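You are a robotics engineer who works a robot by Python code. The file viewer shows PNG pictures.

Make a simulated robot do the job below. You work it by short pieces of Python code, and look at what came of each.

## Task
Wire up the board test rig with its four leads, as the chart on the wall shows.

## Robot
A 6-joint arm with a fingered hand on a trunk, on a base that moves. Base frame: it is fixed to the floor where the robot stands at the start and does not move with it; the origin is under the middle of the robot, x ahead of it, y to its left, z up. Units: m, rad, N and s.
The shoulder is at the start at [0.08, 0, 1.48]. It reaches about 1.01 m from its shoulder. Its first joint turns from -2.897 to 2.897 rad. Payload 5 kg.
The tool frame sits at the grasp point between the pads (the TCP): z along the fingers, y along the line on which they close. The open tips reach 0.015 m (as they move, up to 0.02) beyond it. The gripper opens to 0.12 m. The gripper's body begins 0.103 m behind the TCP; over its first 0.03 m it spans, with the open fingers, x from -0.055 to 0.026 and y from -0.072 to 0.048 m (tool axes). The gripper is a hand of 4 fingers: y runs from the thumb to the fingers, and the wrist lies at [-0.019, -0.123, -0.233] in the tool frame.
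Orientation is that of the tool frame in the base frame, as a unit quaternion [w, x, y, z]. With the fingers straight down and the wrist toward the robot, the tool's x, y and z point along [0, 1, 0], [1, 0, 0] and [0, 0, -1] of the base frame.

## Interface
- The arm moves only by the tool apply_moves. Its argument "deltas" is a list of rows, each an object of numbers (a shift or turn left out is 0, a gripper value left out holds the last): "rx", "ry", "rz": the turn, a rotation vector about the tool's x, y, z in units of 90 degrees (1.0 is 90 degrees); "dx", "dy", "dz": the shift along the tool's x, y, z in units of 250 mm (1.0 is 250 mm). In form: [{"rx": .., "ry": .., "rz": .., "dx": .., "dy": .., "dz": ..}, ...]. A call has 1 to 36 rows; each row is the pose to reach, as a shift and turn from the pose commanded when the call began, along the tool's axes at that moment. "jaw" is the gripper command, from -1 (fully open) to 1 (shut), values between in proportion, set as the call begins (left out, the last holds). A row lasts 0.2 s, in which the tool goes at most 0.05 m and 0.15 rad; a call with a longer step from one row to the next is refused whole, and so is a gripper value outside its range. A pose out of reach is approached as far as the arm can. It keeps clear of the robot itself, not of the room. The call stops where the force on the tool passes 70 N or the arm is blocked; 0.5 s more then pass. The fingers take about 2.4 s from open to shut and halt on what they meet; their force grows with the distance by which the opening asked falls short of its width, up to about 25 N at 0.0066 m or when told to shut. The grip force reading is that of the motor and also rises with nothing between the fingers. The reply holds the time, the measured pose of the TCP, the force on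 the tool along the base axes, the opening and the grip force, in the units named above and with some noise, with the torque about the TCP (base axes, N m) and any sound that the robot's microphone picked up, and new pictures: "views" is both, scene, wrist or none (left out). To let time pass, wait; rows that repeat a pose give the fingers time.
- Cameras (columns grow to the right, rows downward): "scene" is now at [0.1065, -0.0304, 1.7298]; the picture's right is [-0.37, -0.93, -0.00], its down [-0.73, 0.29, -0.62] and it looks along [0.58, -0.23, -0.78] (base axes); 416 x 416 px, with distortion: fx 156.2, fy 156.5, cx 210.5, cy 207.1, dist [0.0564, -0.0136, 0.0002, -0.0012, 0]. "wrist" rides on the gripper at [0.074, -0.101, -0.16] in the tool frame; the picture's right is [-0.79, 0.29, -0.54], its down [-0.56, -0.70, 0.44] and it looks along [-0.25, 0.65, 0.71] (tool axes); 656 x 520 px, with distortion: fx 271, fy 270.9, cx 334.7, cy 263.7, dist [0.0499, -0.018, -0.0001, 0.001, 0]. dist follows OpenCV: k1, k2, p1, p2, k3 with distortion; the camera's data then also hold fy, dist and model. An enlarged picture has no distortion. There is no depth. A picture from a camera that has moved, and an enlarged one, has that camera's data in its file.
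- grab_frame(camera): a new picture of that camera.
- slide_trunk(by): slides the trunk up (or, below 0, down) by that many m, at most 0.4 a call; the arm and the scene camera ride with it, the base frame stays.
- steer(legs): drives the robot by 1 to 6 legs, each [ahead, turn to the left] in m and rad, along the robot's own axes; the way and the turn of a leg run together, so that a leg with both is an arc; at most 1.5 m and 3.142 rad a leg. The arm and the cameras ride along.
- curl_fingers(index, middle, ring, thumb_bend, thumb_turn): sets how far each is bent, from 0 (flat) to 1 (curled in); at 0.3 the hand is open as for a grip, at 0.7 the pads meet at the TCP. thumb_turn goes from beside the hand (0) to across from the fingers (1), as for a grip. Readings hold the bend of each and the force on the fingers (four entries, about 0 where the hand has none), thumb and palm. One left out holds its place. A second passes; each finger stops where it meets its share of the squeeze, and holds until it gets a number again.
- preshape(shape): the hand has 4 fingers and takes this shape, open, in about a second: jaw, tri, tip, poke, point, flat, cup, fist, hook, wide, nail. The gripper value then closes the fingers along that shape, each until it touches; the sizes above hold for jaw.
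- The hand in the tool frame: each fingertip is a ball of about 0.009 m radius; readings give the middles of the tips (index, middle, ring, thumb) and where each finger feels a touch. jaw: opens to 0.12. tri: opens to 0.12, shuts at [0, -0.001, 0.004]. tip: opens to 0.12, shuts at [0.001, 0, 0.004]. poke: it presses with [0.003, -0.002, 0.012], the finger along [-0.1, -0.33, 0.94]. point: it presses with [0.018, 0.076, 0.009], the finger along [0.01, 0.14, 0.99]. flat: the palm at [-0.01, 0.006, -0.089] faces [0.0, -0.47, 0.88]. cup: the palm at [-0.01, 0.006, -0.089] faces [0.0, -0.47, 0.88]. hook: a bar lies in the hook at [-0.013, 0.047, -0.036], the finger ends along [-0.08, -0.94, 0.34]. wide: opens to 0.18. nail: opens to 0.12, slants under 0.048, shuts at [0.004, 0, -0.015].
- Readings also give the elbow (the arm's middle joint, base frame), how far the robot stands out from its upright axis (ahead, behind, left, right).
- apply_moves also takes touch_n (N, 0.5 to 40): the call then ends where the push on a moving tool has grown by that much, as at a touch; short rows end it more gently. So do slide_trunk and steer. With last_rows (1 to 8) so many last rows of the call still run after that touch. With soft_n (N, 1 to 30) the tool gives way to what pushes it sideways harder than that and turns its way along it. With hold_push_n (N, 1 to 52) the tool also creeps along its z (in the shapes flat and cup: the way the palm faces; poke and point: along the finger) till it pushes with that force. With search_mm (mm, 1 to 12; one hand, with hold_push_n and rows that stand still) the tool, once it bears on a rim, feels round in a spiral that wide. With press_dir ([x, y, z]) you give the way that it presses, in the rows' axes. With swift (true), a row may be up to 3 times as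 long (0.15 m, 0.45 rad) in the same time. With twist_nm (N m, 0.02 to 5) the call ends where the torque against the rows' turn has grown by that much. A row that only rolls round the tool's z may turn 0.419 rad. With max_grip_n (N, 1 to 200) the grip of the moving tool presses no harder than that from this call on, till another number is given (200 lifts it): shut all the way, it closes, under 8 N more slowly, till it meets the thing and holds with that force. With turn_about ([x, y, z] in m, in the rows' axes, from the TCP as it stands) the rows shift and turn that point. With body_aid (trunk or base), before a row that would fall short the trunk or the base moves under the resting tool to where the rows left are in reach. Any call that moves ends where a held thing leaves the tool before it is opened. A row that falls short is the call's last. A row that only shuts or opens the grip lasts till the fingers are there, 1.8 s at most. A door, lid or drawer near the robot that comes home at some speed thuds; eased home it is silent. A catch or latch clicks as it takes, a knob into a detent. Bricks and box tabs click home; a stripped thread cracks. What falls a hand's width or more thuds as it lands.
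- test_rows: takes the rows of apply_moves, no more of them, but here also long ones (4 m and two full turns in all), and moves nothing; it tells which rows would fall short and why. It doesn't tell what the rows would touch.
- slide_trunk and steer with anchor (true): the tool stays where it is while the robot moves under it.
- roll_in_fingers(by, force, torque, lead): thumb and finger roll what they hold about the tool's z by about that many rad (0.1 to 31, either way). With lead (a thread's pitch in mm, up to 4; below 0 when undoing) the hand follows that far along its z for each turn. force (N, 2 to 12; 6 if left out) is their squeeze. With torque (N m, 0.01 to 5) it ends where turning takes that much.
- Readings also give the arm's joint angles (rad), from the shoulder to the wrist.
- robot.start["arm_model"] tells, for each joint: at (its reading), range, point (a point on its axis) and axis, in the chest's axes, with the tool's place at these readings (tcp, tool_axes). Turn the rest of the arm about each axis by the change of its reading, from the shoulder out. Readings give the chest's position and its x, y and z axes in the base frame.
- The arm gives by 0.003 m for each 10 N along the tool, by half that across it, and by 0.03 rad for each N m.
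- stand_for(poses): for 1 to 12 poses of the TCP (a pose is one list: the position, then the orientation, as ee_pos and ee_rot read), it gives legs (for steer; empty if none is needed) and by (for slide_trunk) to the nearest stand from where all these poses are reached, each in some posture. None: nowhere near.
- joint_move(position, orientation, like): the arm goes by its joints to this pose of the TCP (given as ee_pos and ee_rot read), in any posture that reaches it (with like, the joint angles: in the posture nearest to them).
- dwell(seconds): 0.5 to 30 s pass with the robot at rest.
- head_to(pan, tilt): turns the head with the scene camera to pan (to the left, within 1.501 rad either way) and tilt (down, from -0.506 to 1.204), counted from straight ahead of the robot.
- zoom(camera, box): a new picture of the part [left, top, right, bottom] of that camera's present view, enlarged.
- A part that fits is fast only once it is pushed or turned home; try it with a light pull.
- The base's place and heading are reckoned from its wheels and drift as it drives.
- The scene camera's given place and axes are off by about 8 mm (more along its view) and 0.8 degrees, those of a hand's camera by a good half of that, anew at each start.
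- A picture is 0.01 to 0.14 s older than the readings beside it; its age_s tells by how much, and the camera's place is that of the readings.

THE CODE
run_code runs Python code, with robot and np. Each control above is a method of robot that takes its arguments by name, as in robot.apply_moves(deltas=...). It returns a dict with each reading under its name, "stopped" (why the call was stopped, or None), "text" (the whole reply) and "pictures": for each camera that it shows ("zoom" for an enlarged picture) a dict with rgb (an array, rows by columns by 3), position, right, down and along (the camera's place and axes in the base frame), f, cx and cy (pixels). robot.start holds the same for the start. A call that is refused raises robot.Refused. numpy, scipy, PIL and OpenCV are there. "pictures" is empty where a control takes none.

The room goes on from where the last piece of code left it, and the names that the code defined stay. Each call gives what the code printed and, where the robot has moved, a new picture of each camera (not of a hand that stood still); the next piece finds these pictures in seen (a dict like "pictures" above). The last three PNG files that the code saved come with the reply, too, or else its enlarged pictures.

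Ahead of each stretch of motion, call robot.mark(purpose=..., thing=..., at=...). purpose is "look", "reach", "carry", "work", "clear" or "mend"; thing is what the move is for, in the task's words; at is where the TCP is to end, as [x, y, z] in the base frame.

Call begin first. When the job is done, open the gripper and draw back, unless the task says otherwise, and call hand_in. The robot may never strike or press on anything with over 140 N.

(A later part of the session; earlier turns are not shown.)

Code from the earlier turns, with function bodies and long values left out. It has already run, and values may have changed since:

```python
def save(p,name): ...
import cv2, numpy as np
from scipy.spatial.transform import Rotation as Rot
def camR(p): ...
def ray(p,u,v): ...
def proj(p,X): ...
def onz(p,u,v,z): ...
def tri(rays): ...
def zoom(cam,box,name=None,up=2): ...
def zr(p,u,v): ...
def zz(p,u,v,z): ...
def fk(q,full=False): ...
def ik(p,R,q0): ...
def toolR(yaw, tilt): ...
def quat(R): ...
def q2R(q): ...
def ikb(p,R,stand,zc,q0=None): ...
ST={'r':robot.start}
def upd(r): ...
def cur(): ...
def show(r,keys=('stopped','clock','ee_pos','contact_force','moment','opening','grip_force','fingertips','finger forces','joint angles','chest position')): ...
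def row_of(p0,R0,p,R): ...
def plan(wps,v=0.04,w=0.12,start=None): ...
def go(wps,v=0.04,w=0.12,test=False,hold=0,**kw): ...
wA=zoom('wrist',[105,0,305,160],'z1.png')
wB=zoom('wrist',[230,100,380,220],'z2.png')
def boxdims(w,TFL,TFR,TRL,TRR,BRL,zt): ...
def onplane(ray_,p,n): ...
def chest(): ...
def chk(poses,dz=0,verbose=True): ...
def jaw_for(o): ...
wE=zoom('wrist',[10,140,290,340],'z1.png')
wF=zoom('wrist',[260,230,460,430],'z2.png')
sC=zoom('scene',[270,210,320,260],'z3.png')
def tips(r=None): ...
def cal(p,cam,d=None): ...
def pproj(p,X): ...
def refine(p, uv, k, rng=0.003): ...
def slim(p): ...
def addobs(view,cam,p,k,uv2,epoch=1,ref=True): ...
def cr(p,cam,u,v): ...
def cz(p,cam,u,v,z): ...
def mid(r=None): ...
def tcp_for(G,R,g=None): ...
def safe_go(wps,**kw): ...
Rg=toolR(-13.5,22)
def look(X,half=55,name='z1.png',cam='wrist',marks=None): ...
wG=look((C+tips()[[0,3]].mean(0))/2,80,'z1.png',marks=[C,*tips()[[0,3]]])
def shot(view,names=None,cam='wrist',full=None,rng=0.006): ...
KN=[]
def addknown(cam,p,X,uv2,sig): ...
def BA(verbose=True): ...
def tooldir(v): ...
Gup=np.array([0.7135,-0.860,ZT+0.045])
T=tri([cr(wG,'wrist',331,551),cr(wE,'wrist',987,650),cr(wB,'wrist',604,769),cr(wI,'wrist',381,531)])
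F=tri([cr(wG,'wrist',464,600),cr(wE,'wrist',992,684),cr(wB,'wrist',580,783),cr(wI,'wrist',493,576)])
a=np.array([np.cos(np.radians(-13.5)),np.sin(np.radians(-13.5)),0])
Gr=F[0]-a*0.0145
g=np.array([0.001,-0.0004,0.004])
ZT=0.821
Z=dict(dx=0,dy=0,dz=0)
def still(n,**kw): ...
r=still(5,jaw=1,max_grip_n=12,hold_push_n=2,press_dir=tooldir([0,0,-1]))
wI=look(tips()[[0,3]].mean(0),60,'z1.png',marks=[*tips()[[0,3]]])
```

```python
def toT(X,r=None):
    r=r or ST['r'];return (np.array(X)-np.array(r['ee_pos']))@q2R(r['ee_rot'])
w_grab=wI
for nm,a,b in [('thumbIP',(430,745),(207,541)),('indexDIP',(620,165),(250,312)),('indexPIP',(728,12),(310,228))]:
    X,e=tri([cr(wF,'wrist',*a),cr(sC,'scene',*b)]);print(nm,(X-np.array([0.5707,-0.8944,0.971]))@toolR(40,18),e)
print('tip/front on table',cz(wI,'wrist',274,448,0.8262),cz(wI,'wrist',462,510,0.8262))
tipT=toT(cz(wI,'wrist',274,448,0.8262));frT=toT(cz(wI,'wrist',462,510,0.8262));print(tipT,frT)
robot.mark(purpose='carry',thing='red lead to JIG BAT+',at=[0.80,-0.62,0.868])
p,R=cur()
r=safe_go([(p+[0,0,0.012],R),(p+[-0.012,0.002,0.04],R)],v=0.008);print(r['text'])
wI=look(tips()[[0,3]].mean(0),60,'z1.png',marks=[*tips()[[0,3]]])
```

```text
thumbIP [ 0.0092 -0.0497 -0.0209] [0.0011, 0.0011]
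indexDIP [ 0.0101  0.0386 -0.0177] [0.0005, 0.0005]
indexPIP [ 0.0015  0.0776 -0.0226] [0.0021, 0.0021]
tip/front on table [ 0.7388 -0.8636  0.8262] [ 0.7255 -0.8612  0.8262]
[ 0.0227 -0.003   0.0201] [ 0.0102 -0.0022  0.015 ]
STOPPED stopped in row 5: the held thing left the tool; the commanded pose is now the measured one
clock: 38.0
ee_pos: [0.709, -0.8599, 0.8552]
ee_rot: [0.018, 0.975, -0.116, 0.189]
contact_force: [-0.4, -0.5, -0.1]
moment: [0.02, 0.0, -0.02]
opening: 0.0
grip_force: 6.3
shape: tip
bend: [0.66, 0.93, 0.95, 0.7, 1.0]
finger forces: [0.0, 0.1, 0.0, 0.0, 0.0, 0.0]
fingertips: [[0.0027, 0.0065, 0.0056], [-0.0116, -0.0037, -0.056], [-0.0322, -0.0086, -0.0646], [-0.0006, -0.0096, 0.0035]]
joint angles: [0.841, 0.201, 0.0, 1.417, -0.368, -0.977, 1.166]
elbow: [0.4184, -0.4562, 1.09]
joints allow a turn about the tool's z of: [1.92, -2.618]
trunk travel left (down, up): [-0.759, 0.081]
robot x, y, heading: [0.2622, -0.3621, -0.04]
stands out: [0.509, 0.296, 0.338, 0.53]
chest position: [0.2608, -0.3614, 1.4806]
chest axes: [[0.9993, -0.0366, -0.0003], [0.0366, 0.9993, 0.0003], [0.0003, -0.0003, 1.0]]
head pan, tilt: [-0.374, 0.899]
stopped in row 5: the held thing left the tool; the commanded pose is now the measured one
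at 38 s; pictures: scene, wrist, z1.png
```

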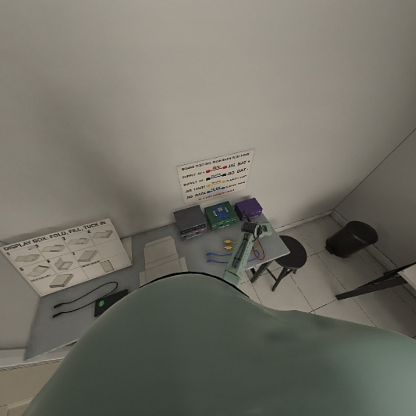

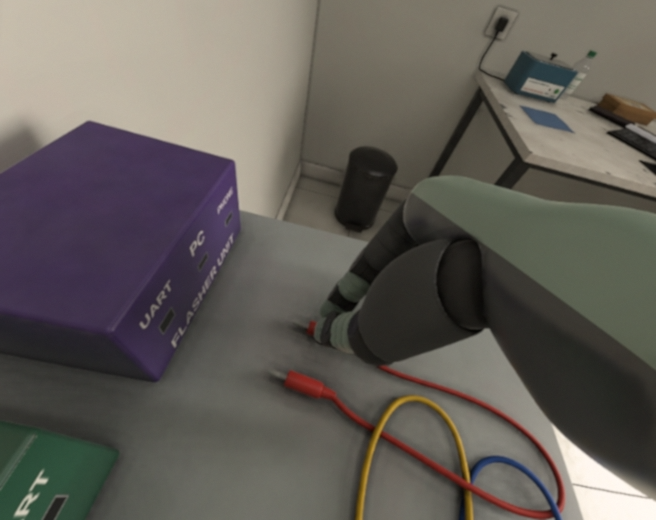

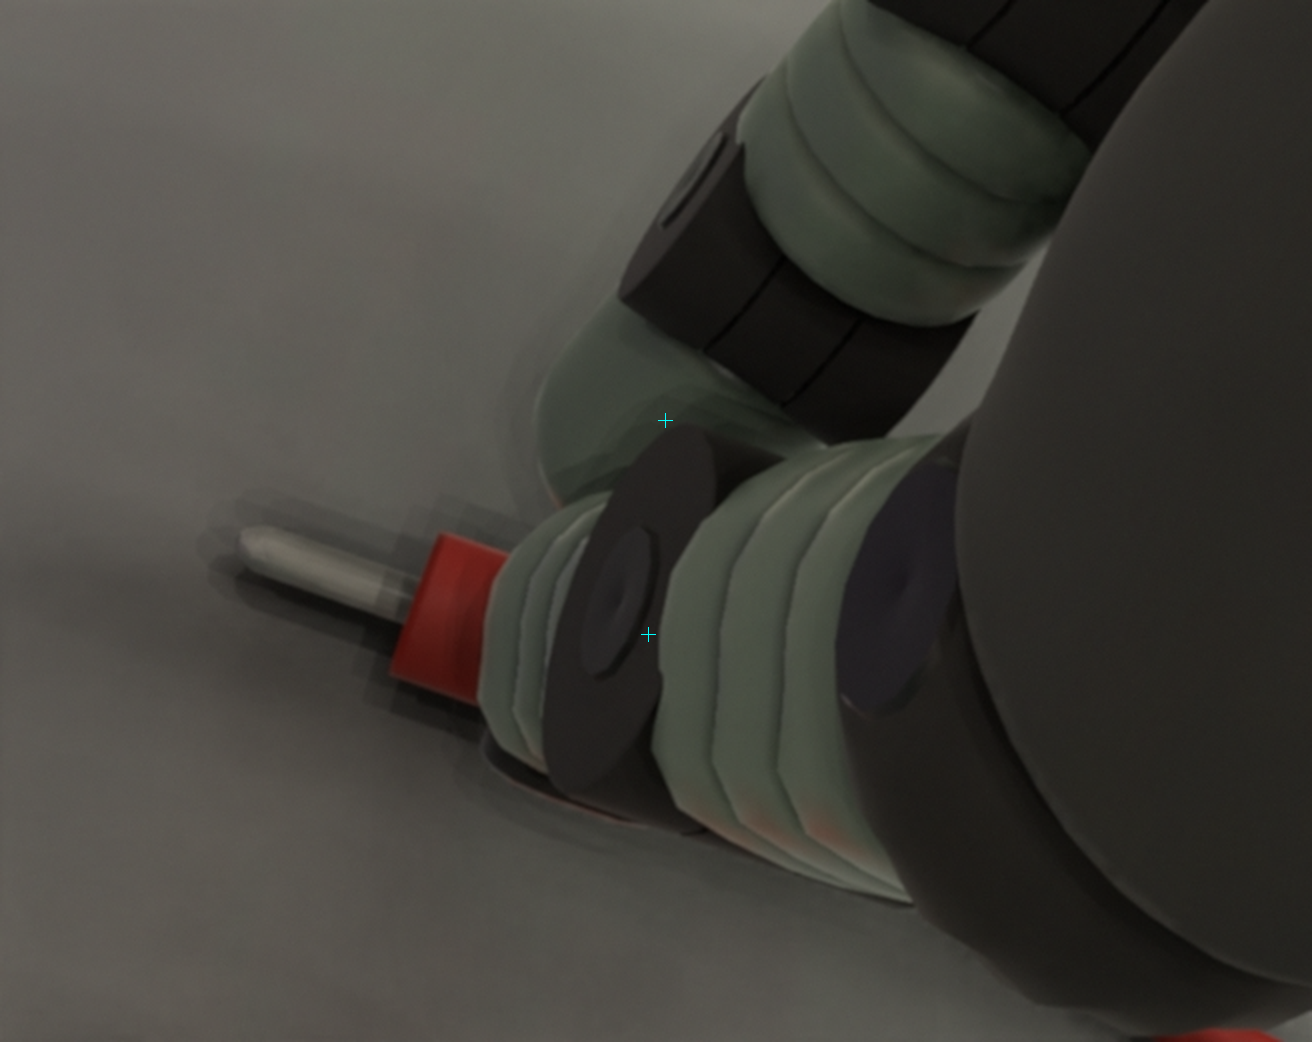

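```python
robot.mark(purpose='mend',thing='red lead, first plug',at=[0.704,-0.888,0.837])
print(cz(wI,'wrist',238,542,0.8255),cz(wI,'wrist',412,604,0.8255))
p,R=cur();side=np.array([-0.233,-0.972,0])
r=safe_go([(np.array([0.7108,-0.8595,0.8500]),Rg)],v=0.002,jaw=jaw_for(0.016),max_grip_n=200,hold=3)
pa=np.array([0.7108,-0.8595,0.8368])
r=safe_go([(pa,Rg)],v=0.006);show(r,('ee_pos','contact_force','opening','finger forces'))
r=safe_go([(pa+side*0.031,Rg)],v=0.007);show(r,('ee_pos','contact_force','opening','finger forces'))
r=safe_go([(pa+side*0.029+[0,0,0.012],Rg),(pa+side*0.027+[-0.002,0,0.025],Rg)],v=0.015)
r=upd(robot.preshape(shape='nail'));show(r)
wI=look([0.71,-0.87,0.825],90,'z1.png',marks=[*tips()[[0,3]]])
```

```text
[ 0.7393 -0.8658  0.8255] [ 0.7258 -0.863   0.8255]
ee_pos : [0.7105, -0.8587, 0.8361]
contact_force : [-0.4, -0.1, 0.2]
opening : 0.0138
finger forces : [0.0, 0.0, 0.0, 0.0, 0.0, 0.0]
ee_pos : [0.704, -0.8899, 0.8379]
contact_force : [-0.9, -0.1, 0.9]
opening : 0.0138
finger forces : [0.1, 0.0, 0.0, 0.0, 0.1, 0.1]
stopped : None
clock : 44.5
ee_pos : [0.7007, -0.8855, 0.8608]
contact_force : [0.1, 0.0, 0.1]
moment : [-0.03, -0.01, 0.01]
opening : 0.1155
grip_force : 0.0
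fingertips : [[0.0007, 0.0681, 0.0038], [-0.0116, -0.0037, -0.056], [-0.0322, -0.0086, -0.0646], [0.0004, -0.0685, 0.0038]]
finger forces : [0.0, 0.1, 0.0, 0.1, 0.0, 0.1]
joint angles : [0.885, 0.241, 0.0, 1.377, -0.347, -0.956, 1.119]
chest position : [0.2605, -0.3611, 1.4806]
at 45 s; pictures: scene, wrist, z1.png
```

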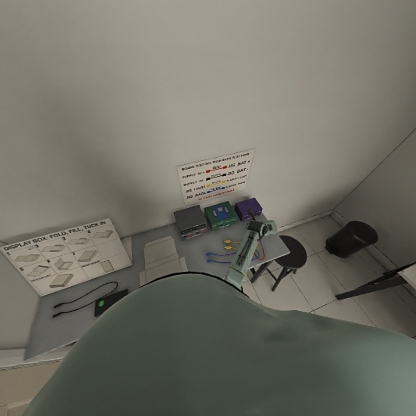

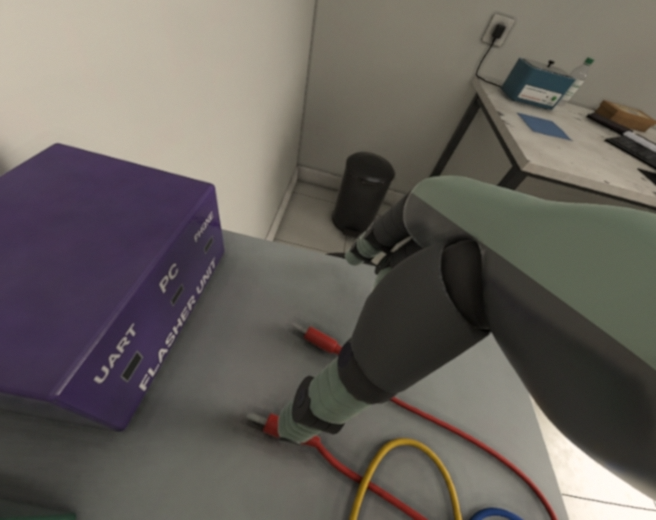

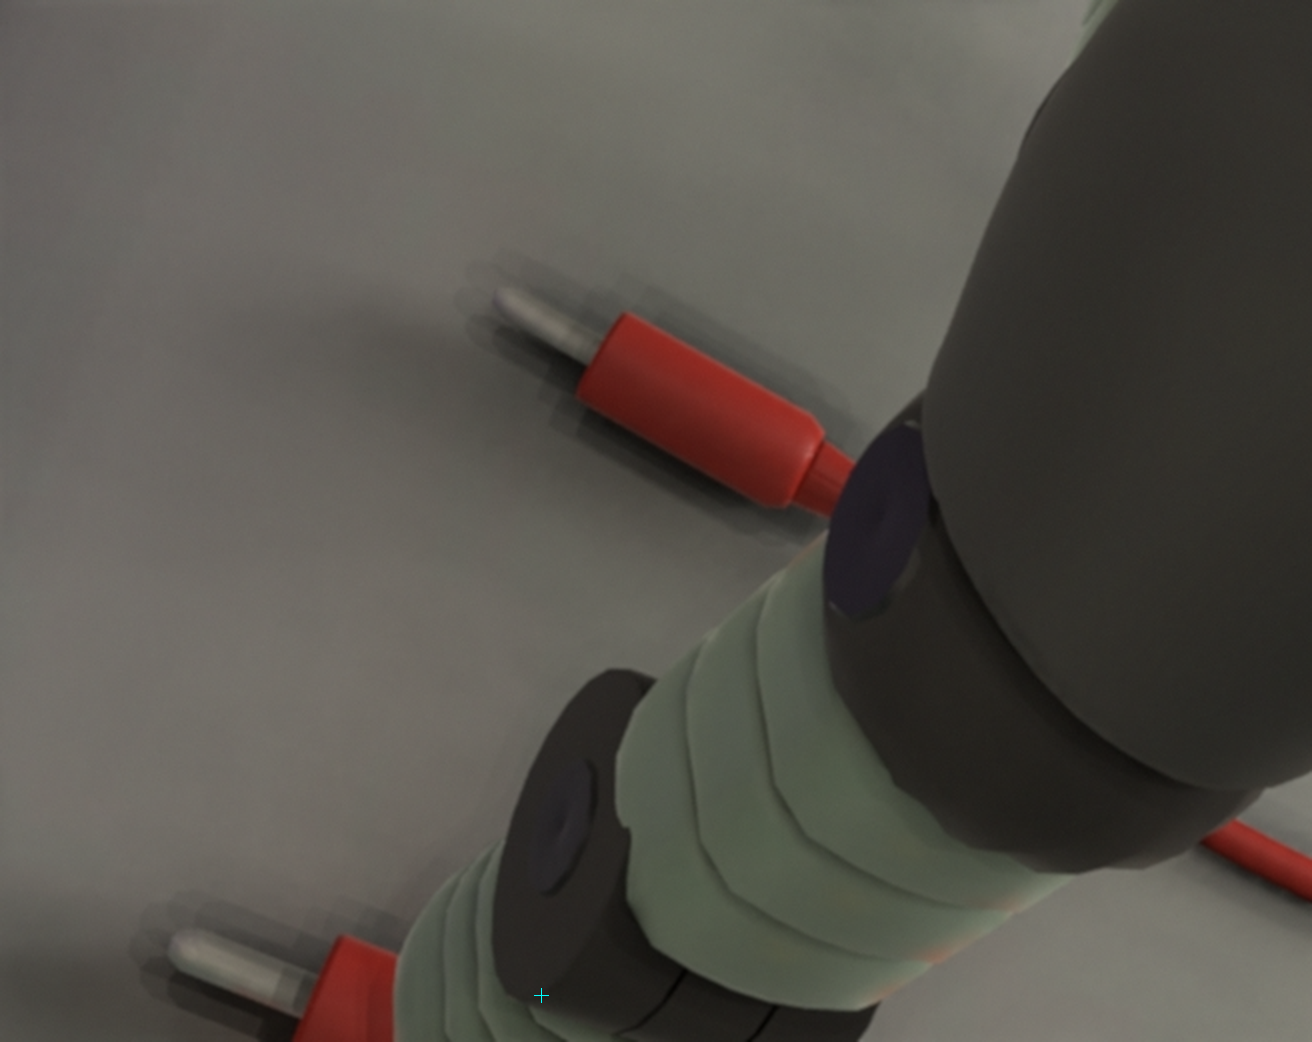

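```python
ZT=0.8197
def plugpose(p,tip,front,rear,z):
    T,F,B=[cz(p,'wrist',*x,z) for x in (tip,front,rear)]
    a=T-B;a/=np.linalg.norm(a);print('tip',T,'front',F,'rear',B,'yaw',np.degrees(np.arctan2(a[1],a[0])).round(1),'len',np.linalg.norm(T-F).round(4),np.linalg.norm(F-B).round(4))
    return T,F,a,np.degrees(np.arctan2(a[1],a[0]))
T,F,a,yaw=plugpose(wI,(496,294),(600,353),(812,472),ZT+0.0053)
gn=np.array([0.0036,0.0,-0.016])
def descend(G,R,op,g=gn,zh=0.016,via=None):
    # G: point on the table under the pinch
    G=np.array([G[0],G[1],0.]);wps=list(via or [])
    wps+=[(tcp_for(G+[0,0,ZT+zh+0.022],R,g),R)]
    r=safe_go(wps,jaw=jaw_for(op),max_grip_n=200,hold=0 if via else 1)
    n=0
    while abs(r['opening']-op)>0.005 and n<3: r=still(2);n+=1
    r=safe_go([(tcp_for(G+[0,0,ZT+zh],R,g),R)],v=0.008)
    show(r,('ee_pos','contact_force','opening','finger forces','fingertips'));print(tips()[[0,3]]);return r
Gr=F-a*0.0155;Rg=toolR(yaw,14)
robot.mark(purpose='reach',thing='red lead, first plug',at=[float(Gr[0]),float(Gr[1]),0.815])
p,R=cur()
r=safe_go([(tcp_for([Gr[0],Gr[1],0.872],Rg,gn),Rg)],v=0.002,w=0.03,jaw=jaw_for(0.024),hold=2);show(r,('opening','fingertips'))
r=safe_go([(tcp_for([Gr[0],Gr[1],0.837],Rg,gn),Rg)],v=0.01);show(r,('ee_pos','contact_force','opening','finger forces','fingertips'));print(tips()[[0,3]])
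wI=look(tips()[[0,3]].mean(0),70,'z1.png',marks=[*tips()[[0,3]],T,F])
```

```text
tip [ 0.7313 -0.8941  0.825 ] front [ 0.7185 -0.8889  0.825 ] rear [ 0.6932 -0.8788  0.825 ] yaw -21.9 len 0.0138 0.0273
opening : 0.024
fingertips : [[0.0047, 0.0201, -0.0149], [-0.0121, -0.0038, -0.0555], [-0.0331, -0.0075, -0.0658], [0.003, -0.0234, -0.0169]]
ee_pos : [0.7058, -0.8822, 0.8196]
contact_force : [0.3, -0.6, -0.2]
opening : 0.0251
finger forces : [0.1, 0.0, 0.1, 0.1, 0.1, 0.0]
fingertips : [[0.0041, 0.0224, -0.0142], [-0.0102, -0.0046, -0.0545], [-0.0331, -0.0085, -0.0643], [0.0025, -0.0222, -0.0168]]
[[ 0.698  -0.9032  0.8343]
 [ 0.7125 -0.861   0.8365]]
at 49 s; pictures: scene, wrist, z1.png
```

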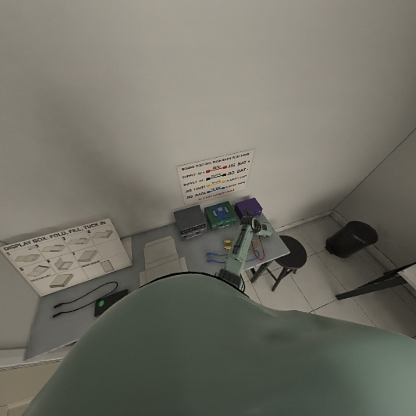

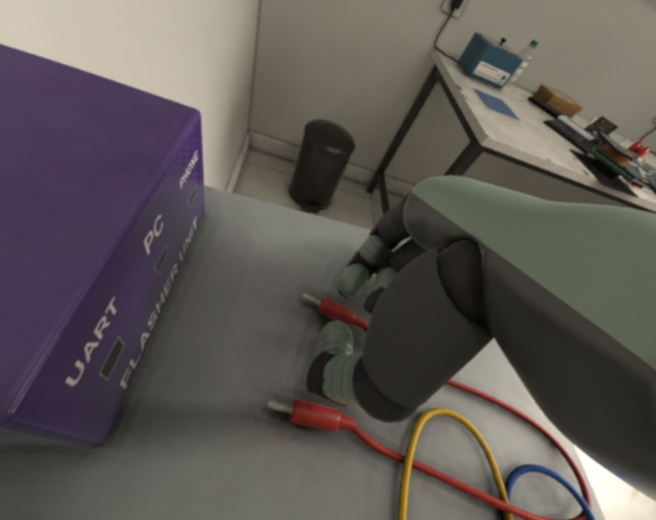

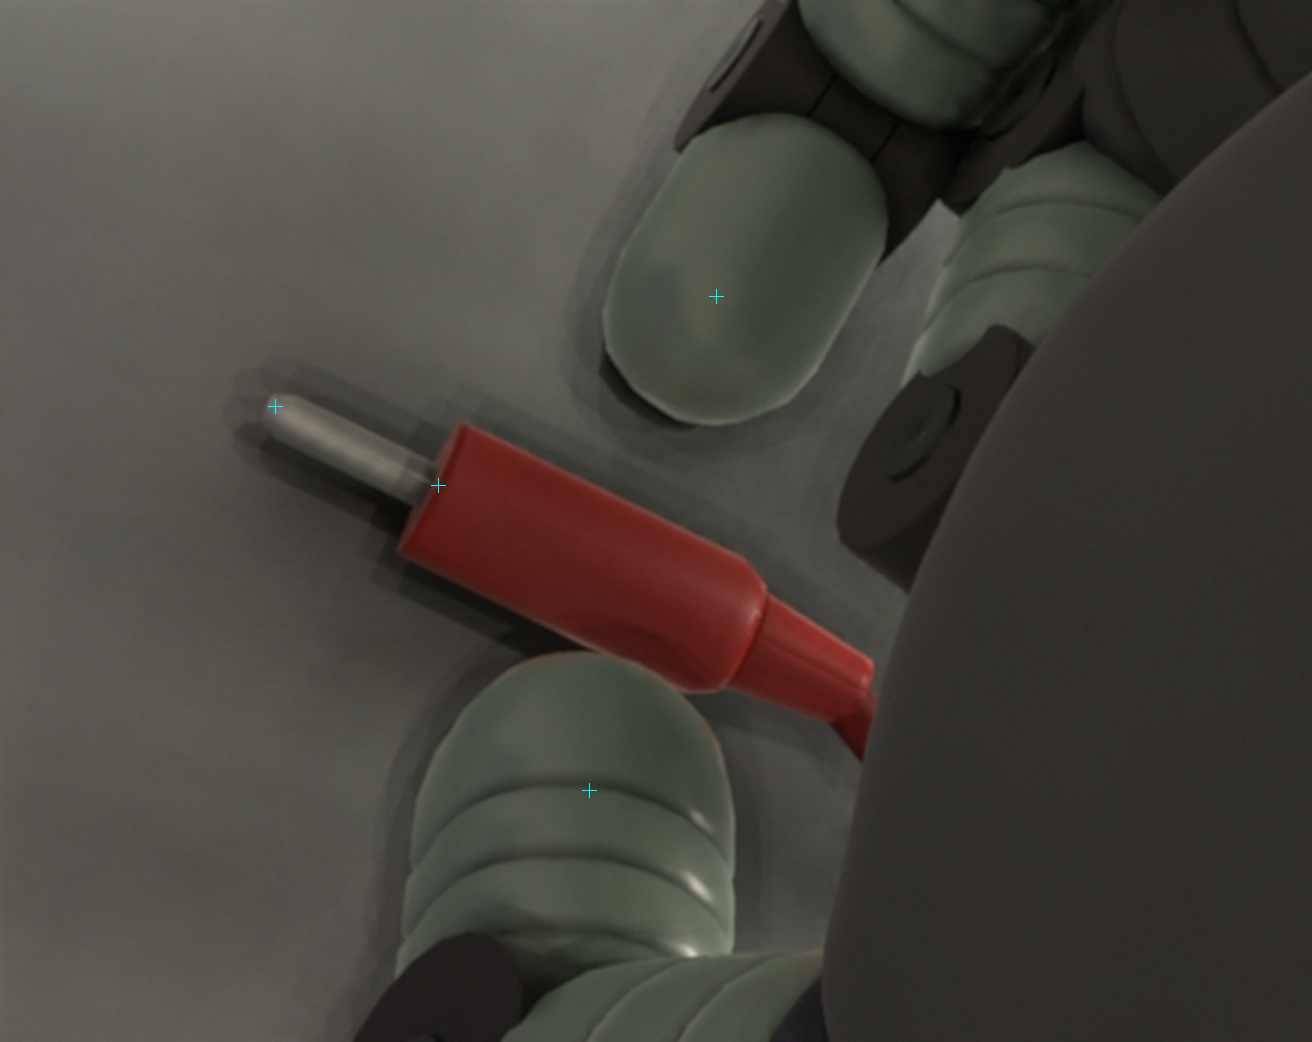

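```python
addknown('wrist',wI,tips()[0],(718,312),0.0012)
def touchline(r):
    return [l for l in r['text'].split('\n') if l.startswith(('touch','mean force','sound','heard'))or 'click' in l or 'thud' in l]
p,R=cur()
r=go([(p-[0,0,0.010],R)],v=0.002,touch_n=2.5);show(r,('ee_pos','contact_force','moment','finger forces'));print(tips()[[0,3]])
r=still(3,hold_push_n=3,press_dir=tooldir([0,0,-1]));show(r,('ee_pos','contact_force','moment','finger forces'));print(tips()[[0,3]],touchline(r))
r=still(6,jaw=1,max_grip_n=7,hold_push_n=3,press_dir=tooldir([0,0,-1]));show(r);print(tips()[[0,3]],touchline(r))
wI=look(tips()[[0,3]].mean(0),60,'z1.png',marks=[*tips()[[0,3]]])
```

```text
STOPPED stopped in row 7: the force on the tool changed by as much as was asked; the commanded pose now lies on the row's line, as far along as the tool got
ee_pos : [0.7048, -0.882, 0.8128]
contact_force : [0.4, 0.1, 2.4]
moment : [0.03, 0.01, 0.01]
finger forces : [0.0, 0.1, 0.0, 0.1, 2.0, 0.1]
[[ 0.6972 -0.9015  0.8276]
 [ 0.7115 -0.8608  0.8298]]
ee_pos : [0.7034, -0.8829, 0.8125]
contact_force : [0.8, 0.4, 2.5]
moment : [0.0, 0.01, 0.02]
finger forces : [0.0, 0.0, 0.0, 0.0, 2.6, 0.0]
[[ 0.6958 -0.9024  0.8273]
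 [ 0.7101 -0.8617  0.8295]] ['mean force: [0.61, -0.4, 2.37]', 'touch: [-, -, -, [-0.0025, -0.0156, -0.0073]]']
stopped : None
clock : 53.6
ee_pos : [0.705, -0.8827, 0.8134]
contact_force : [1.1, 0.5, 2.0]
moment : [-0.02, 0.01, 0.0]
opening : 0.0058
grip_force : 4.3
fingertips : [[0.0052, 0.0102, -0.015], [-0.0105, -0.0045, -0.065], [-0.0328, -0.0065, -0.0745], [0.0033, -0.015, -0.0183]]
finger forces : [4.7, 0.0, 0.0, 0.0, 5.1, 0.0]
joint angles : [0.803, 0.344, 0.0, 1.121, -0.56, -1.023, 1.382]
chest position : [0.2605, -0.3611, 1.4791]
[[ 0.7025 -0.8927  0.8292]
 [ 0.7094 -0.8683  0.832 ]] ['mean force: [0.11, 0.28, 2.42]', 'touch: [[0.0028, 0.0036, -0.0119], -, -, [0.002, -0.0075, -0.0137]]']
at 54 s; pictures: scene, wrist, z1.png
```

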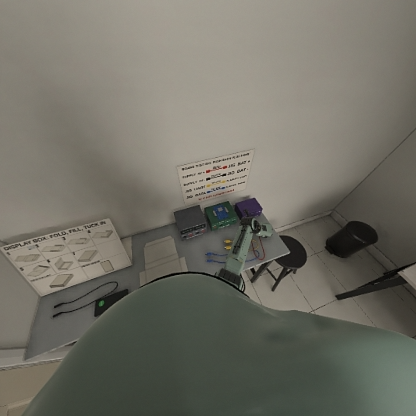

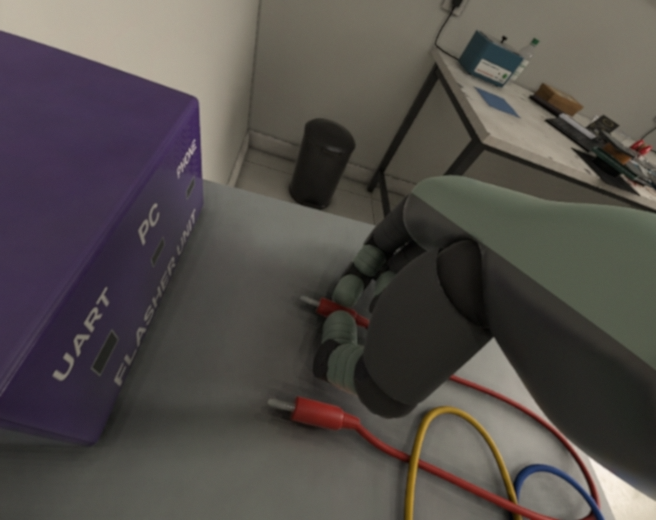

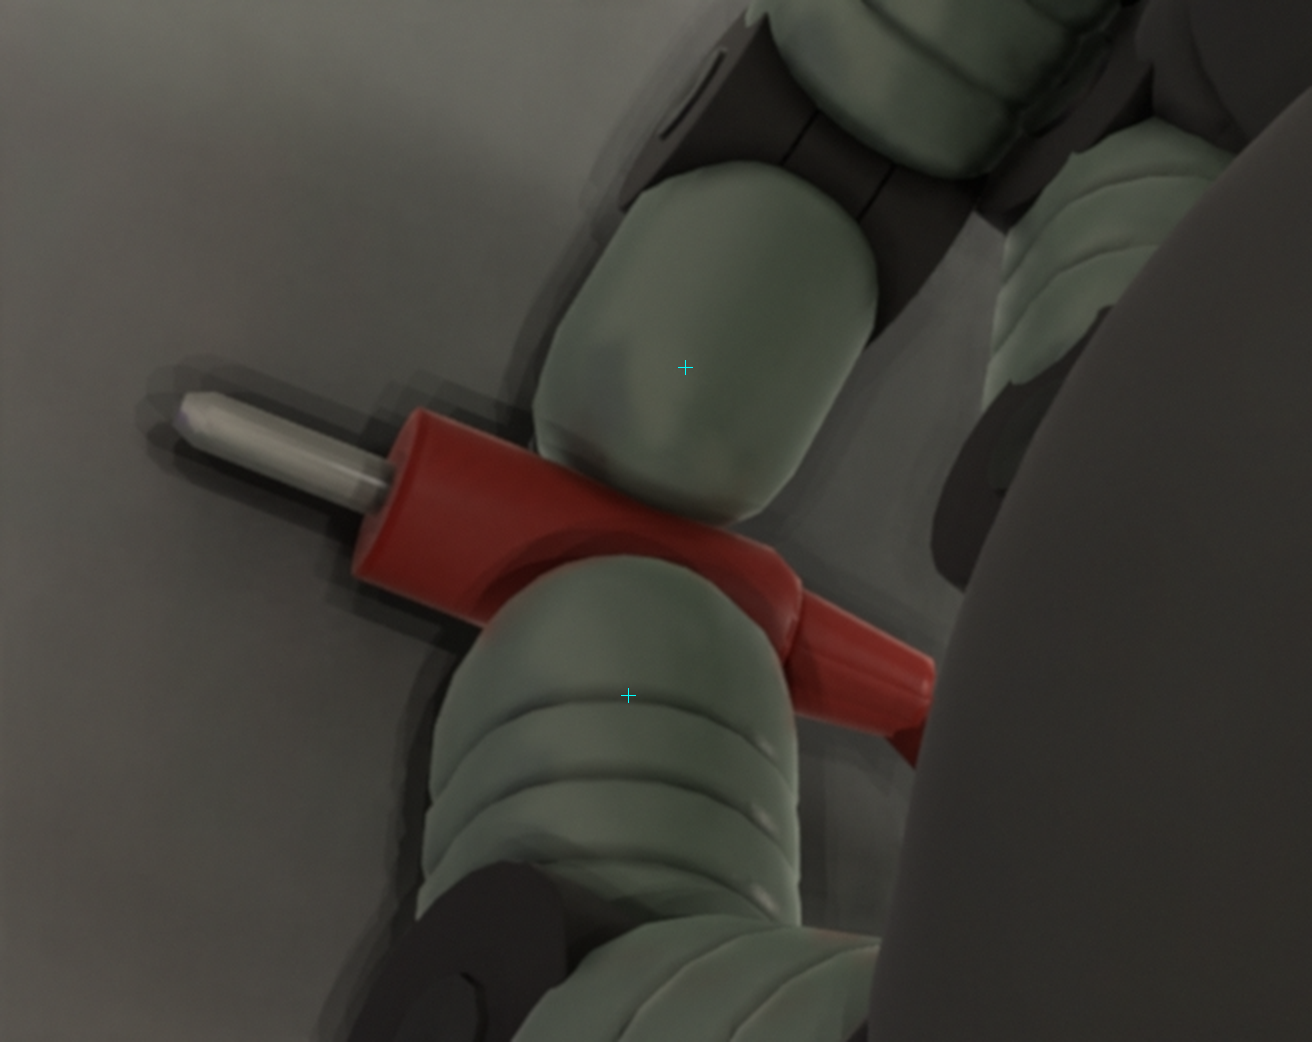

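```python
ZT=0.8192
def camtool(p):
    # tool pose that goes with a wrist picture
    Rt=camR(p)@NOM_R.T;return np.array(p['position'])-Rt@NOM_p,Rt
W0=robot.start['pictures']['wrist'];R00=q2R(robot.start['ee_rot'])
cands=[]
for k in range(6):
    rr=upd(robot.dwell(seconds=0.5)) if False else None
NOM_R=np.array([[-0.7891,0.2878,-0.5428],[-0.5601,-0.6999,0.4432],[-0.2523,0.6536,0.7134]]).T
NOM_p=np.array([0.0743,-0.1008,-0.1586])
print(toT(wI['position']),(q2R(ST['r']['ee_rot']).T@camR(wI)).T)
T=cz(wI,'wrist',176,414,ZT+0.0053);F=cz(wI,'wrist',382,490,ZT+0.0053);B=cz(wI,'wrist',930,700,ZT+0.0053)
print(T,F,B,np.linalg.norm(T-F),np.linalg.norm(F-B));print(toT(T),toT(F),toT(B))
robot.mark(purpose='carry',thing='red lead to SUPPLY 4V+',at=[0.80,-0.54,0.845])
p,R=cur()
r=safe_go([(p+[0,0,0.012],R),(p+[-0.006,0.002,0.03],R)],v=0.008,max_grip_n=14,jaw=1,hold=2);show(r);print(touchline(r))
wJ=look(tips()[[0,3]].mean(0),60,'z1.png',marks=[*tips()[[0,3]]])
```

```text
[ 0.0739 -0.102  -0.1596] [[-0.7883  0.2903 -0.5426]
 [-0.5613 -0.7002  0.441 ]
 [-0.2519  0.6523  0.715 ]]
[ 0.735  -0.8877  0.8245] [ 0.7218 -0.884   0.8245] [ 0.6855 -0.8732  0.8245] 0.013693355311075312 0.03792409867546721
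[ 0.0315 -0.0065 -0.0036] [ 0.0183 -0.0051 -0.0069] [-0.0183 -0.0016 -0.016 ]
stopped : None
clock : 55.3
ee_pos : [0.699, -0.879, 0.8426]
contact_force : [0.4, 0.2, -0.5]
moment : [0.01, 0.02, -0.03]
opening : 0.0049
grip_force : 5.0
fingertips : [[0.0059, 0.009, -0.0151], [-0.0105, -0.0045, -0.065], [-0.0328, -0.0065, -0.0745], [0.0028, -0.0147, -0.0169]]
finger forces : [3.7, 0.0, 0.0, 0.0, 3.9, 0.0]
joint angles : [0.808, 0.311, 0.0, 1.251, -0.529, -1.107, 1.318]
chest position : [0.2607, -0.3615, 1.4791]
['mean force: [0.12, -0.13, -0.21]', 'touch: [[0.0036, 0.0027, -0.0115], -, -, [0.0037, -0.0069, -0.0141]]']
at 55 s; pictures: scene, wrist, z1.png
```

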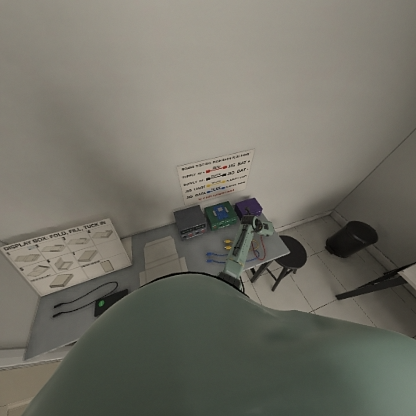

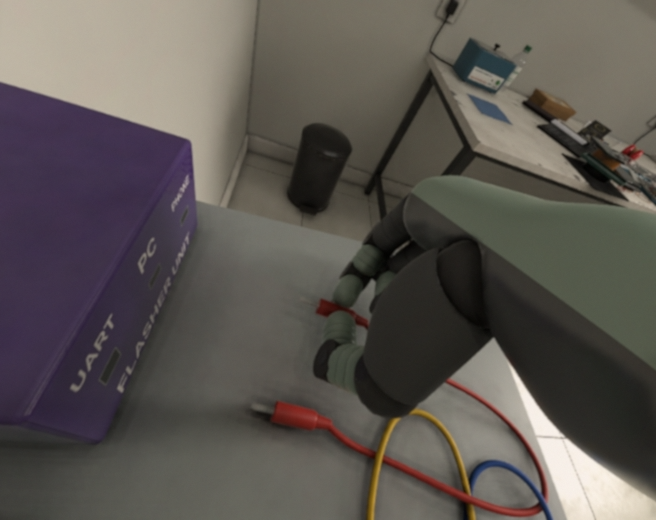

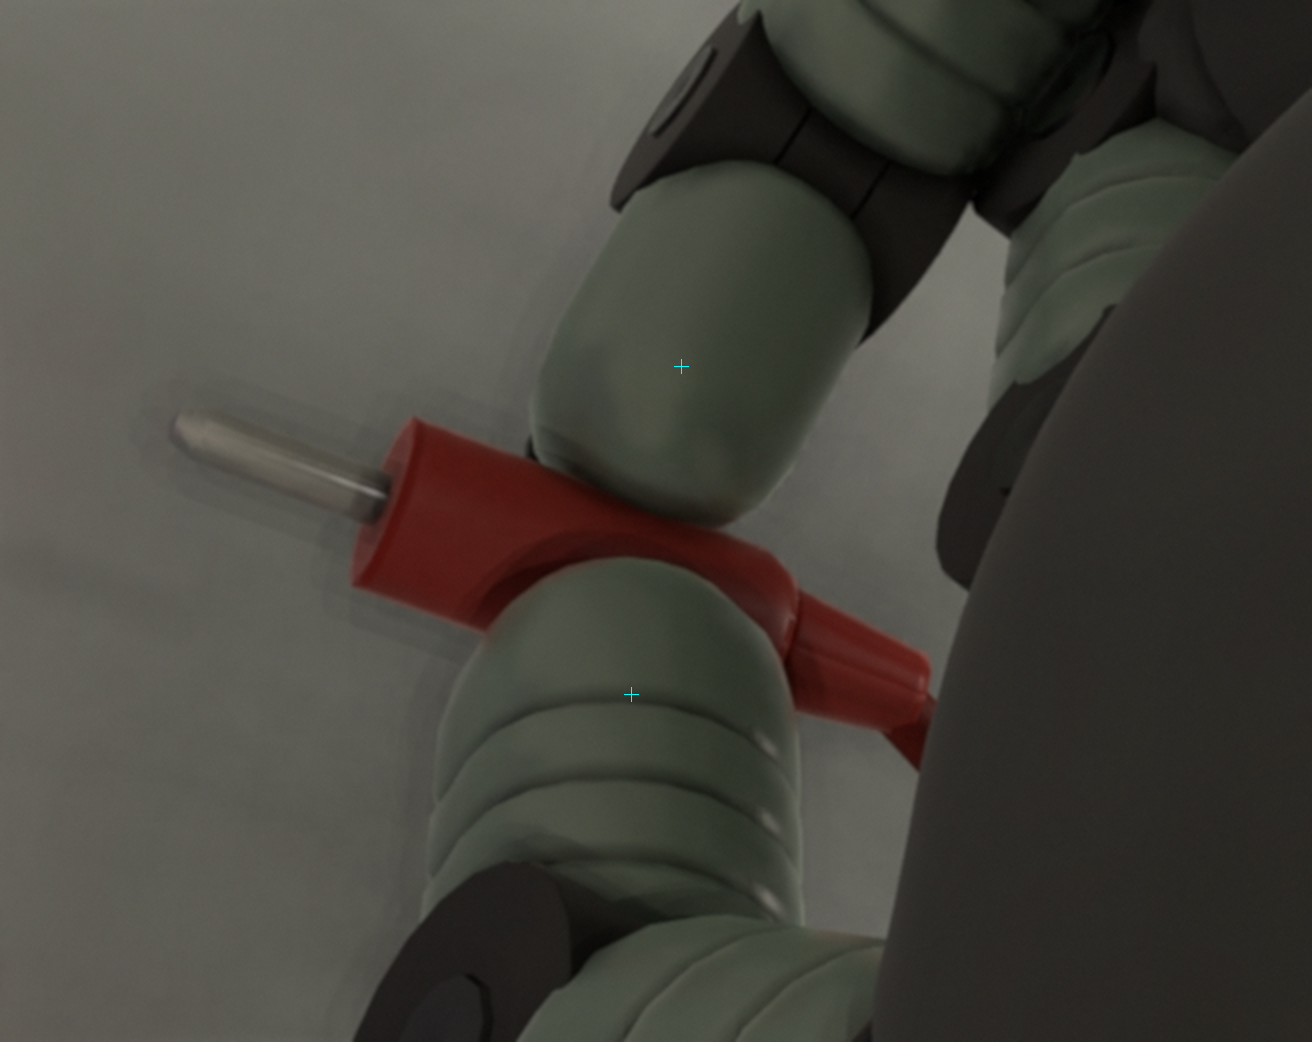

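```python
p,R=cur()
r=safe_go([(p+[-0.004,0.001,0.008],R)],v=0.002,max_grip_n=200,jaw=1,hold=2);show(r);print(touchline(r))
wJ=look(tips()[[0,3]].mean(0),60,'z1.png',marks=[*tips()[[0,3]]])
```

```text
stopped : None
clock : 57.0
ee_pos : [0.694, -0.8794, 0.8491]
contact_force : [0.2, 0.3, 0.1]
moment : [0.01, 0.0, 0.0]
opening : 0.0049
grip_force : 5.1
fingertips : [[0.0059, 0.009, -0.0151], [-0.012, -0.0041, -0.0635], [-0.0328, -0.0069, -0.0718], [0.0028, -0.0147, -0.0169]]
finger forces : [3.6, 0.0, 0.0, 0.0, 3.8, 0.1]
joint angles : [0.813, 0.3, 0.0, 1.292, -0.518, -1.129, 1.295]
chest position : [0.2607, -0.3614, 1.4791]
['mean force: [-0.23, -0.02, -0.28]', 'touch: [[0.0042, 0.0036, -0.012], -, -, [0.0023, -0.0077, -0.0146]]']
at 57 s; pictures: scene, wrist, z1.png
```

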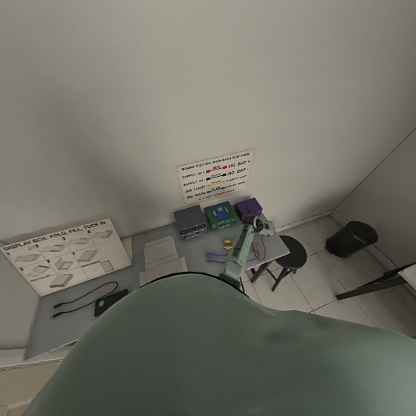

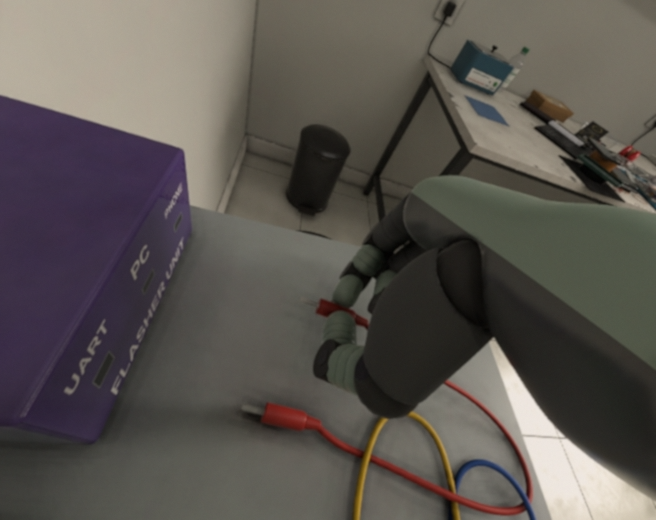

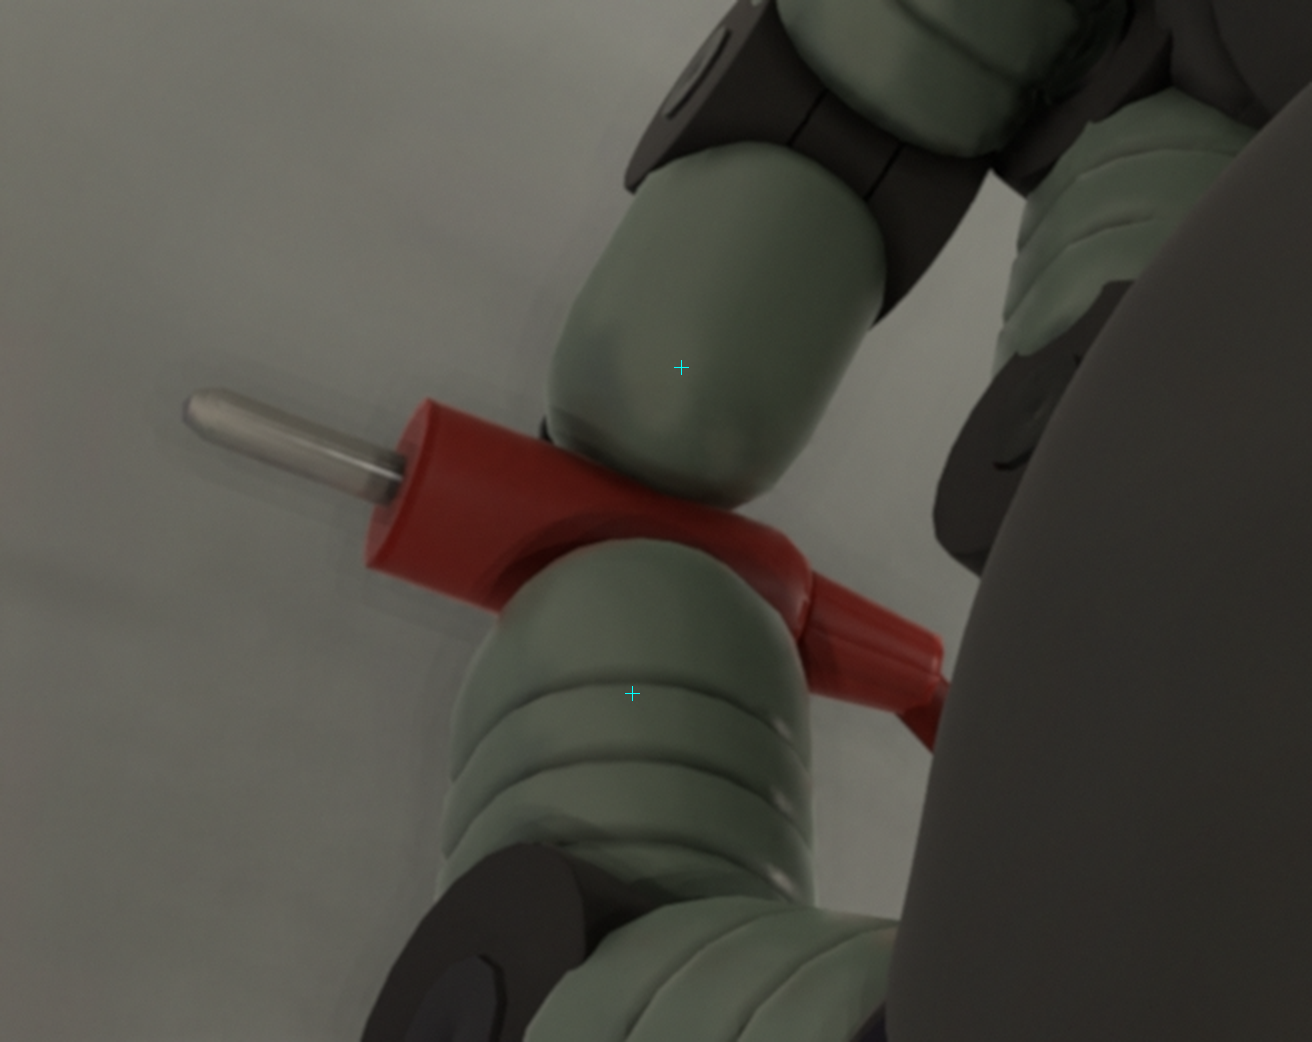

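```python
for k in range(6):
    g_=robot.grab_frame(camera='wrist');p_=g_['pictures']['wrist']
    print(list(g_.keys()) if k==0 else '',g_.get('ee_pos'),p_['position'],p_['along'],p_['right'])
print(ST['r']['ee_pos'],ST['r']['ee_rot'],toT(p_['position']))
print(g_['text'])
```

```text
['stopped', 'text', 'taken', 'pictures'] None [ 0.7628 -0.797   1.0232] [-0.3094 -0.5793 -0.754 ] [-0.9396  0.0642  0.3363]
 None [ 0.7628 -0.797   1.0232] [-0.3094 -0.5793 -0.754 ] [-0.9396  0.0642  0.3363]
 None [ 0.7628 -0.797   1.0232] [-0.3094 -0.5793 -0.754 ] [-0.9396  0.0642  0.3363]
 None [ 0.7628 -0.797   1.0232] [-0.3094 -0.5793 -0.754 ] [-0.9396  0.0642  0.3363]
 None [ 0.7628 -0.797   1.0232] [-0.3094 -0.5793 -0.754 ] [-0.9396  0.0642  0.3363]
 None [ 0.7628 -0.797   1.0232] [-0.3094 -0.5793 -0.754 ] [-0.9396  0.0642  0.3363]
[0.694, -0.8794, 0.8491] [0.022, 0.975, -0.188, 0.119] [ 0.074  -0.1024 -0.1608]
taken
at 57 s; pictures: none, as the robot has not moved
```

```python
MOUNT=[]
def addmount(ee,q,p):
    R=q2R(q);MOUNT.append((R.T@(np.array(p['position'])-np.array(ee)),R.T@camR(p)))
    global NOM_p,NOM_R
    n=len(MOUNT);NOM_p=(np.sum([m[0] for m in MOUNT],0)+4*np.array([0.074,-0.101,-0.16]))/(n+4)
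    NOM_R=Rot.from_matrix(np.array([m[1] for m in MOUNT])).mean().as_matrix()
addmount(robot.start['ee_pos'],robot.start['ee_rot'],robot.start['pictures']['wrist'])
addmount([0.3708,-0.9278,1.0539],[0.001,0.72,0.694,0.0],wA)
addmount([0.7103,-0.8599,0.8363],[0.019,0.975,-0.116,0.19],w_grab)
addmount(ST['r']['ee_pos'],ST['r']['ee_rot'],p_)
def camtool(p):
    Rc=Rot.from_matrix(camR(p)).as_matrix();Rt=Rc@NOM_R.T;return np.array(p['position'])-Rt@NOM_p,Rt
def sync():
    p=robot.grab_frame(camera='wrist')['pictures']['wrist'];ST['w']=p;ST['pose']=camtool(p);return p
def upd(r):
    if 'ee_pos' in r:
        ST['r']=r;p=sync()
        if not r['stopped']: addmount(r['ee_pos'],r['ee_rot'],p);ST['pose']=camtool(p)
    return r
def cur(): return ST['pose'][0].copy(),ST['pose'][1].copy()
def tips(r=None):
    p,R=cur();return p+np.array(ST['r']['fingertips'])@R.T
def toT(X,pic=None):
    p,R=cur() if pic is None else camtool(pic);return (np.array(X)-p)@R
def fromT(x,pic=None):
    p,R=cur() if pic is None else camtool(pic);return p+np.array(x)@R.T
sync();print(NOM_p,NOM_R.T,cur()[0])
for i,f_ in enumerate([[0.0042,0.0224,-0.0138],[0.0009,0.02,0.0054],[0.0041,0.0224,-0.0142]]):
    cam,p,X,uv,s=KN[i];KN[i]=(cam,p,fromT(f_,p),uv,0.001)
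BA()
print('on table:',[toT(cz(wI,'wrist',*x,ZT+0.0053),wI) for x in [(176,414),(382,490),(930,700)]])
up=[([0.66,-0.87,0.90],toolR(-22,20)),([0.61,-0.85,1.03],toolR(-22,40)),([0.62,-0.82,1.15],toolR(-25,58)),([0.66,-0.80,1.25],toolR(-28,72))]
over=[([0.75,-0.55,1.26],toolR(-15,72)),([0.76,-0.28,1.25],toolR(-5,72))]
dn=[([0.76,-0.27,1.18],toolR(-5,64)),([0.765,-0.32,1.04],toolR(-5,42)),([0.77,-0.44,0.93],toolR(-2,25)),([0.765,-0.53,0.87],toolR(2,18))]
for dz in (0,0.075):
    for w_ in (up,up+over,up+over+dn): chk(plan(w_),dz)
```

```text
[ 0.0741 -0.1012 -0.1599] [[-0.7887  0.288  -0.5432]
 [-0.5603 -0.7004  0.4422]
 [-0.2531  0.6531  0.7138]] [ 0.6945 -0.8787  0.8501]
rms 0.2 wrist [-0.0004  0.0017  0.0005 -0.0014  0.0007 -0.0009] sd [0.0007 0.0008 0.0023 0.0021 0.0017 0.003 ] 
scene [-0.001   0.0032 -0.0081 -0.0059 -0.0046  0.012 ] base [ 0.0018  0.0035 -0.0041] jit [0.0005 0.0003 0.0005 0.001  0.0006 0.0004] known [-1.   0.6  0.5 -0.2  0.  -0.6]
12+ [ 0.843  -0.4581  0.8585] [0.0024 0.0022 0.0023]
4+ [ 0.8372 -0.5405  0.8585] [0.0021 0.0019 0.0022]
4- [ 0.8398 -0.5022  0.8585] [0.0022 0.0021 0.0022]
B+ [ 0.8316 -0.6198  0.8586] [0.0018 0.0017 0.002 ]
B- [ 0.8285 -0.6621  0.8586] [0.0017 0.0016 0.002 ]
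DATA [ 0.8252 -0.7084  0.8586] [0.0015 0.0014 0.002 ]
FU [ 0.816  -0.8388  0.8586] [0.001  0.0011 0.0016]
PC [ 0.8125 -0.8872  0.8586] [0.0009 0.001  0.0016]
PH [ 0.809  -0.9355  0.8586] [0.0008 0.0009 0.0016]
UART [ 0.8222 -0.7505  0.8586] [0.0014 0.0013 0.002 ]
bad []
on table: [array([ 0.0323, -0.005 , -0.0038]), array([ 0.0191, -0.0037, -0.0071]), array([-0.0177, -0.0004, -0.0163])]
n 13 worst 0.0 min [ 0.83 -0.08  1.4  -0.49 -1.17  1.11] max [ 1.05  0.25  2.45 -0.1  -1.13  1.57] end [ 0.86 -0.02  2.45 -0.28 -1.13  1.57]
n 26 worst 0.0146 min [-0.88 -0.14  1.4  -1.42 -1.77  1.1 ] max [ 1.05  0.25  2.57 -0.1  -1.13  2.12] end [-0.88  0.03  2.39 -1.42 -1.77  2.12]
n 39 worst 0.0147 min [-0.88 -0.14  1.4  -1.42 -1.86  1.1 ] max [ 1.05  0.25  2.57 -0.1  -1.13  2.19] end [ 0.1  -0.12  1.85 -0.6  -1.35  1.52]
n 13 worst 0.0 min [ 0.83 -0.18  1.13 -0.56 -0.97  1.15] max [ 1.05  0.29  2.31 -0.11 -0.88  1.66] end [ 0.86 -0.15  2.31 -0.33 -0.88  1.66]
n 26 worst 0.0 min [-0.88 -0.3   1.14 -1.38 -1.73  1.15] max [ 1.05  0.28  2.47 -0.11 -0.89  2.37] end [-0.88 -0.09  2.26 -1.38 -1.73  2.37]
n 39 worst 0.0 min [-0.88 -0.3   1.14 -1.37 -1.78  1.15] max [ 1.05  0.28  2.47 -0.11 -0.88  2.42] end [ 0.1  -0.1   1.61 -0.64 -1.17  1.66]
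at 57 s; pictures: none, as the robot has not moved
```

```python
robot.mark(purpose='carry',thing='red lead to SUPPLY 4V+',at=[0.80,-0.54,0.845])
r=upd(robot.slide_trunk(by=0.075));show(r,('stopped','ee_pos','opening','chest position'))
r=safe_go([([0.63,-0.865,0.98],toolR(-22,30)),([0.59,-0.845,1.07],toolR(-23,46))],v=0.025);show(r,('stopped','ee_pos','opening','contact_force','finger forces'))
sD=look([0.66,-0.75,0.86],55,'z1.png',cam='scene')
```

```text
stopped : None
ee_pos : [0.6947, -0.881, 0.9232]
opening : 0.0014
chest position : [0.261, -0.36, 1.5549]
stopped : None
ee_pos : [0.5897, -0.8434, 1.0715]
opening : 0.0006
contact_force : [0.3, 0.6, -0.8]
finger forces : [12.7, 0.0, 0.0, 0.0, 12.7, 0.1]
at 61 s; pictures: scene, wrist, z1.png
```

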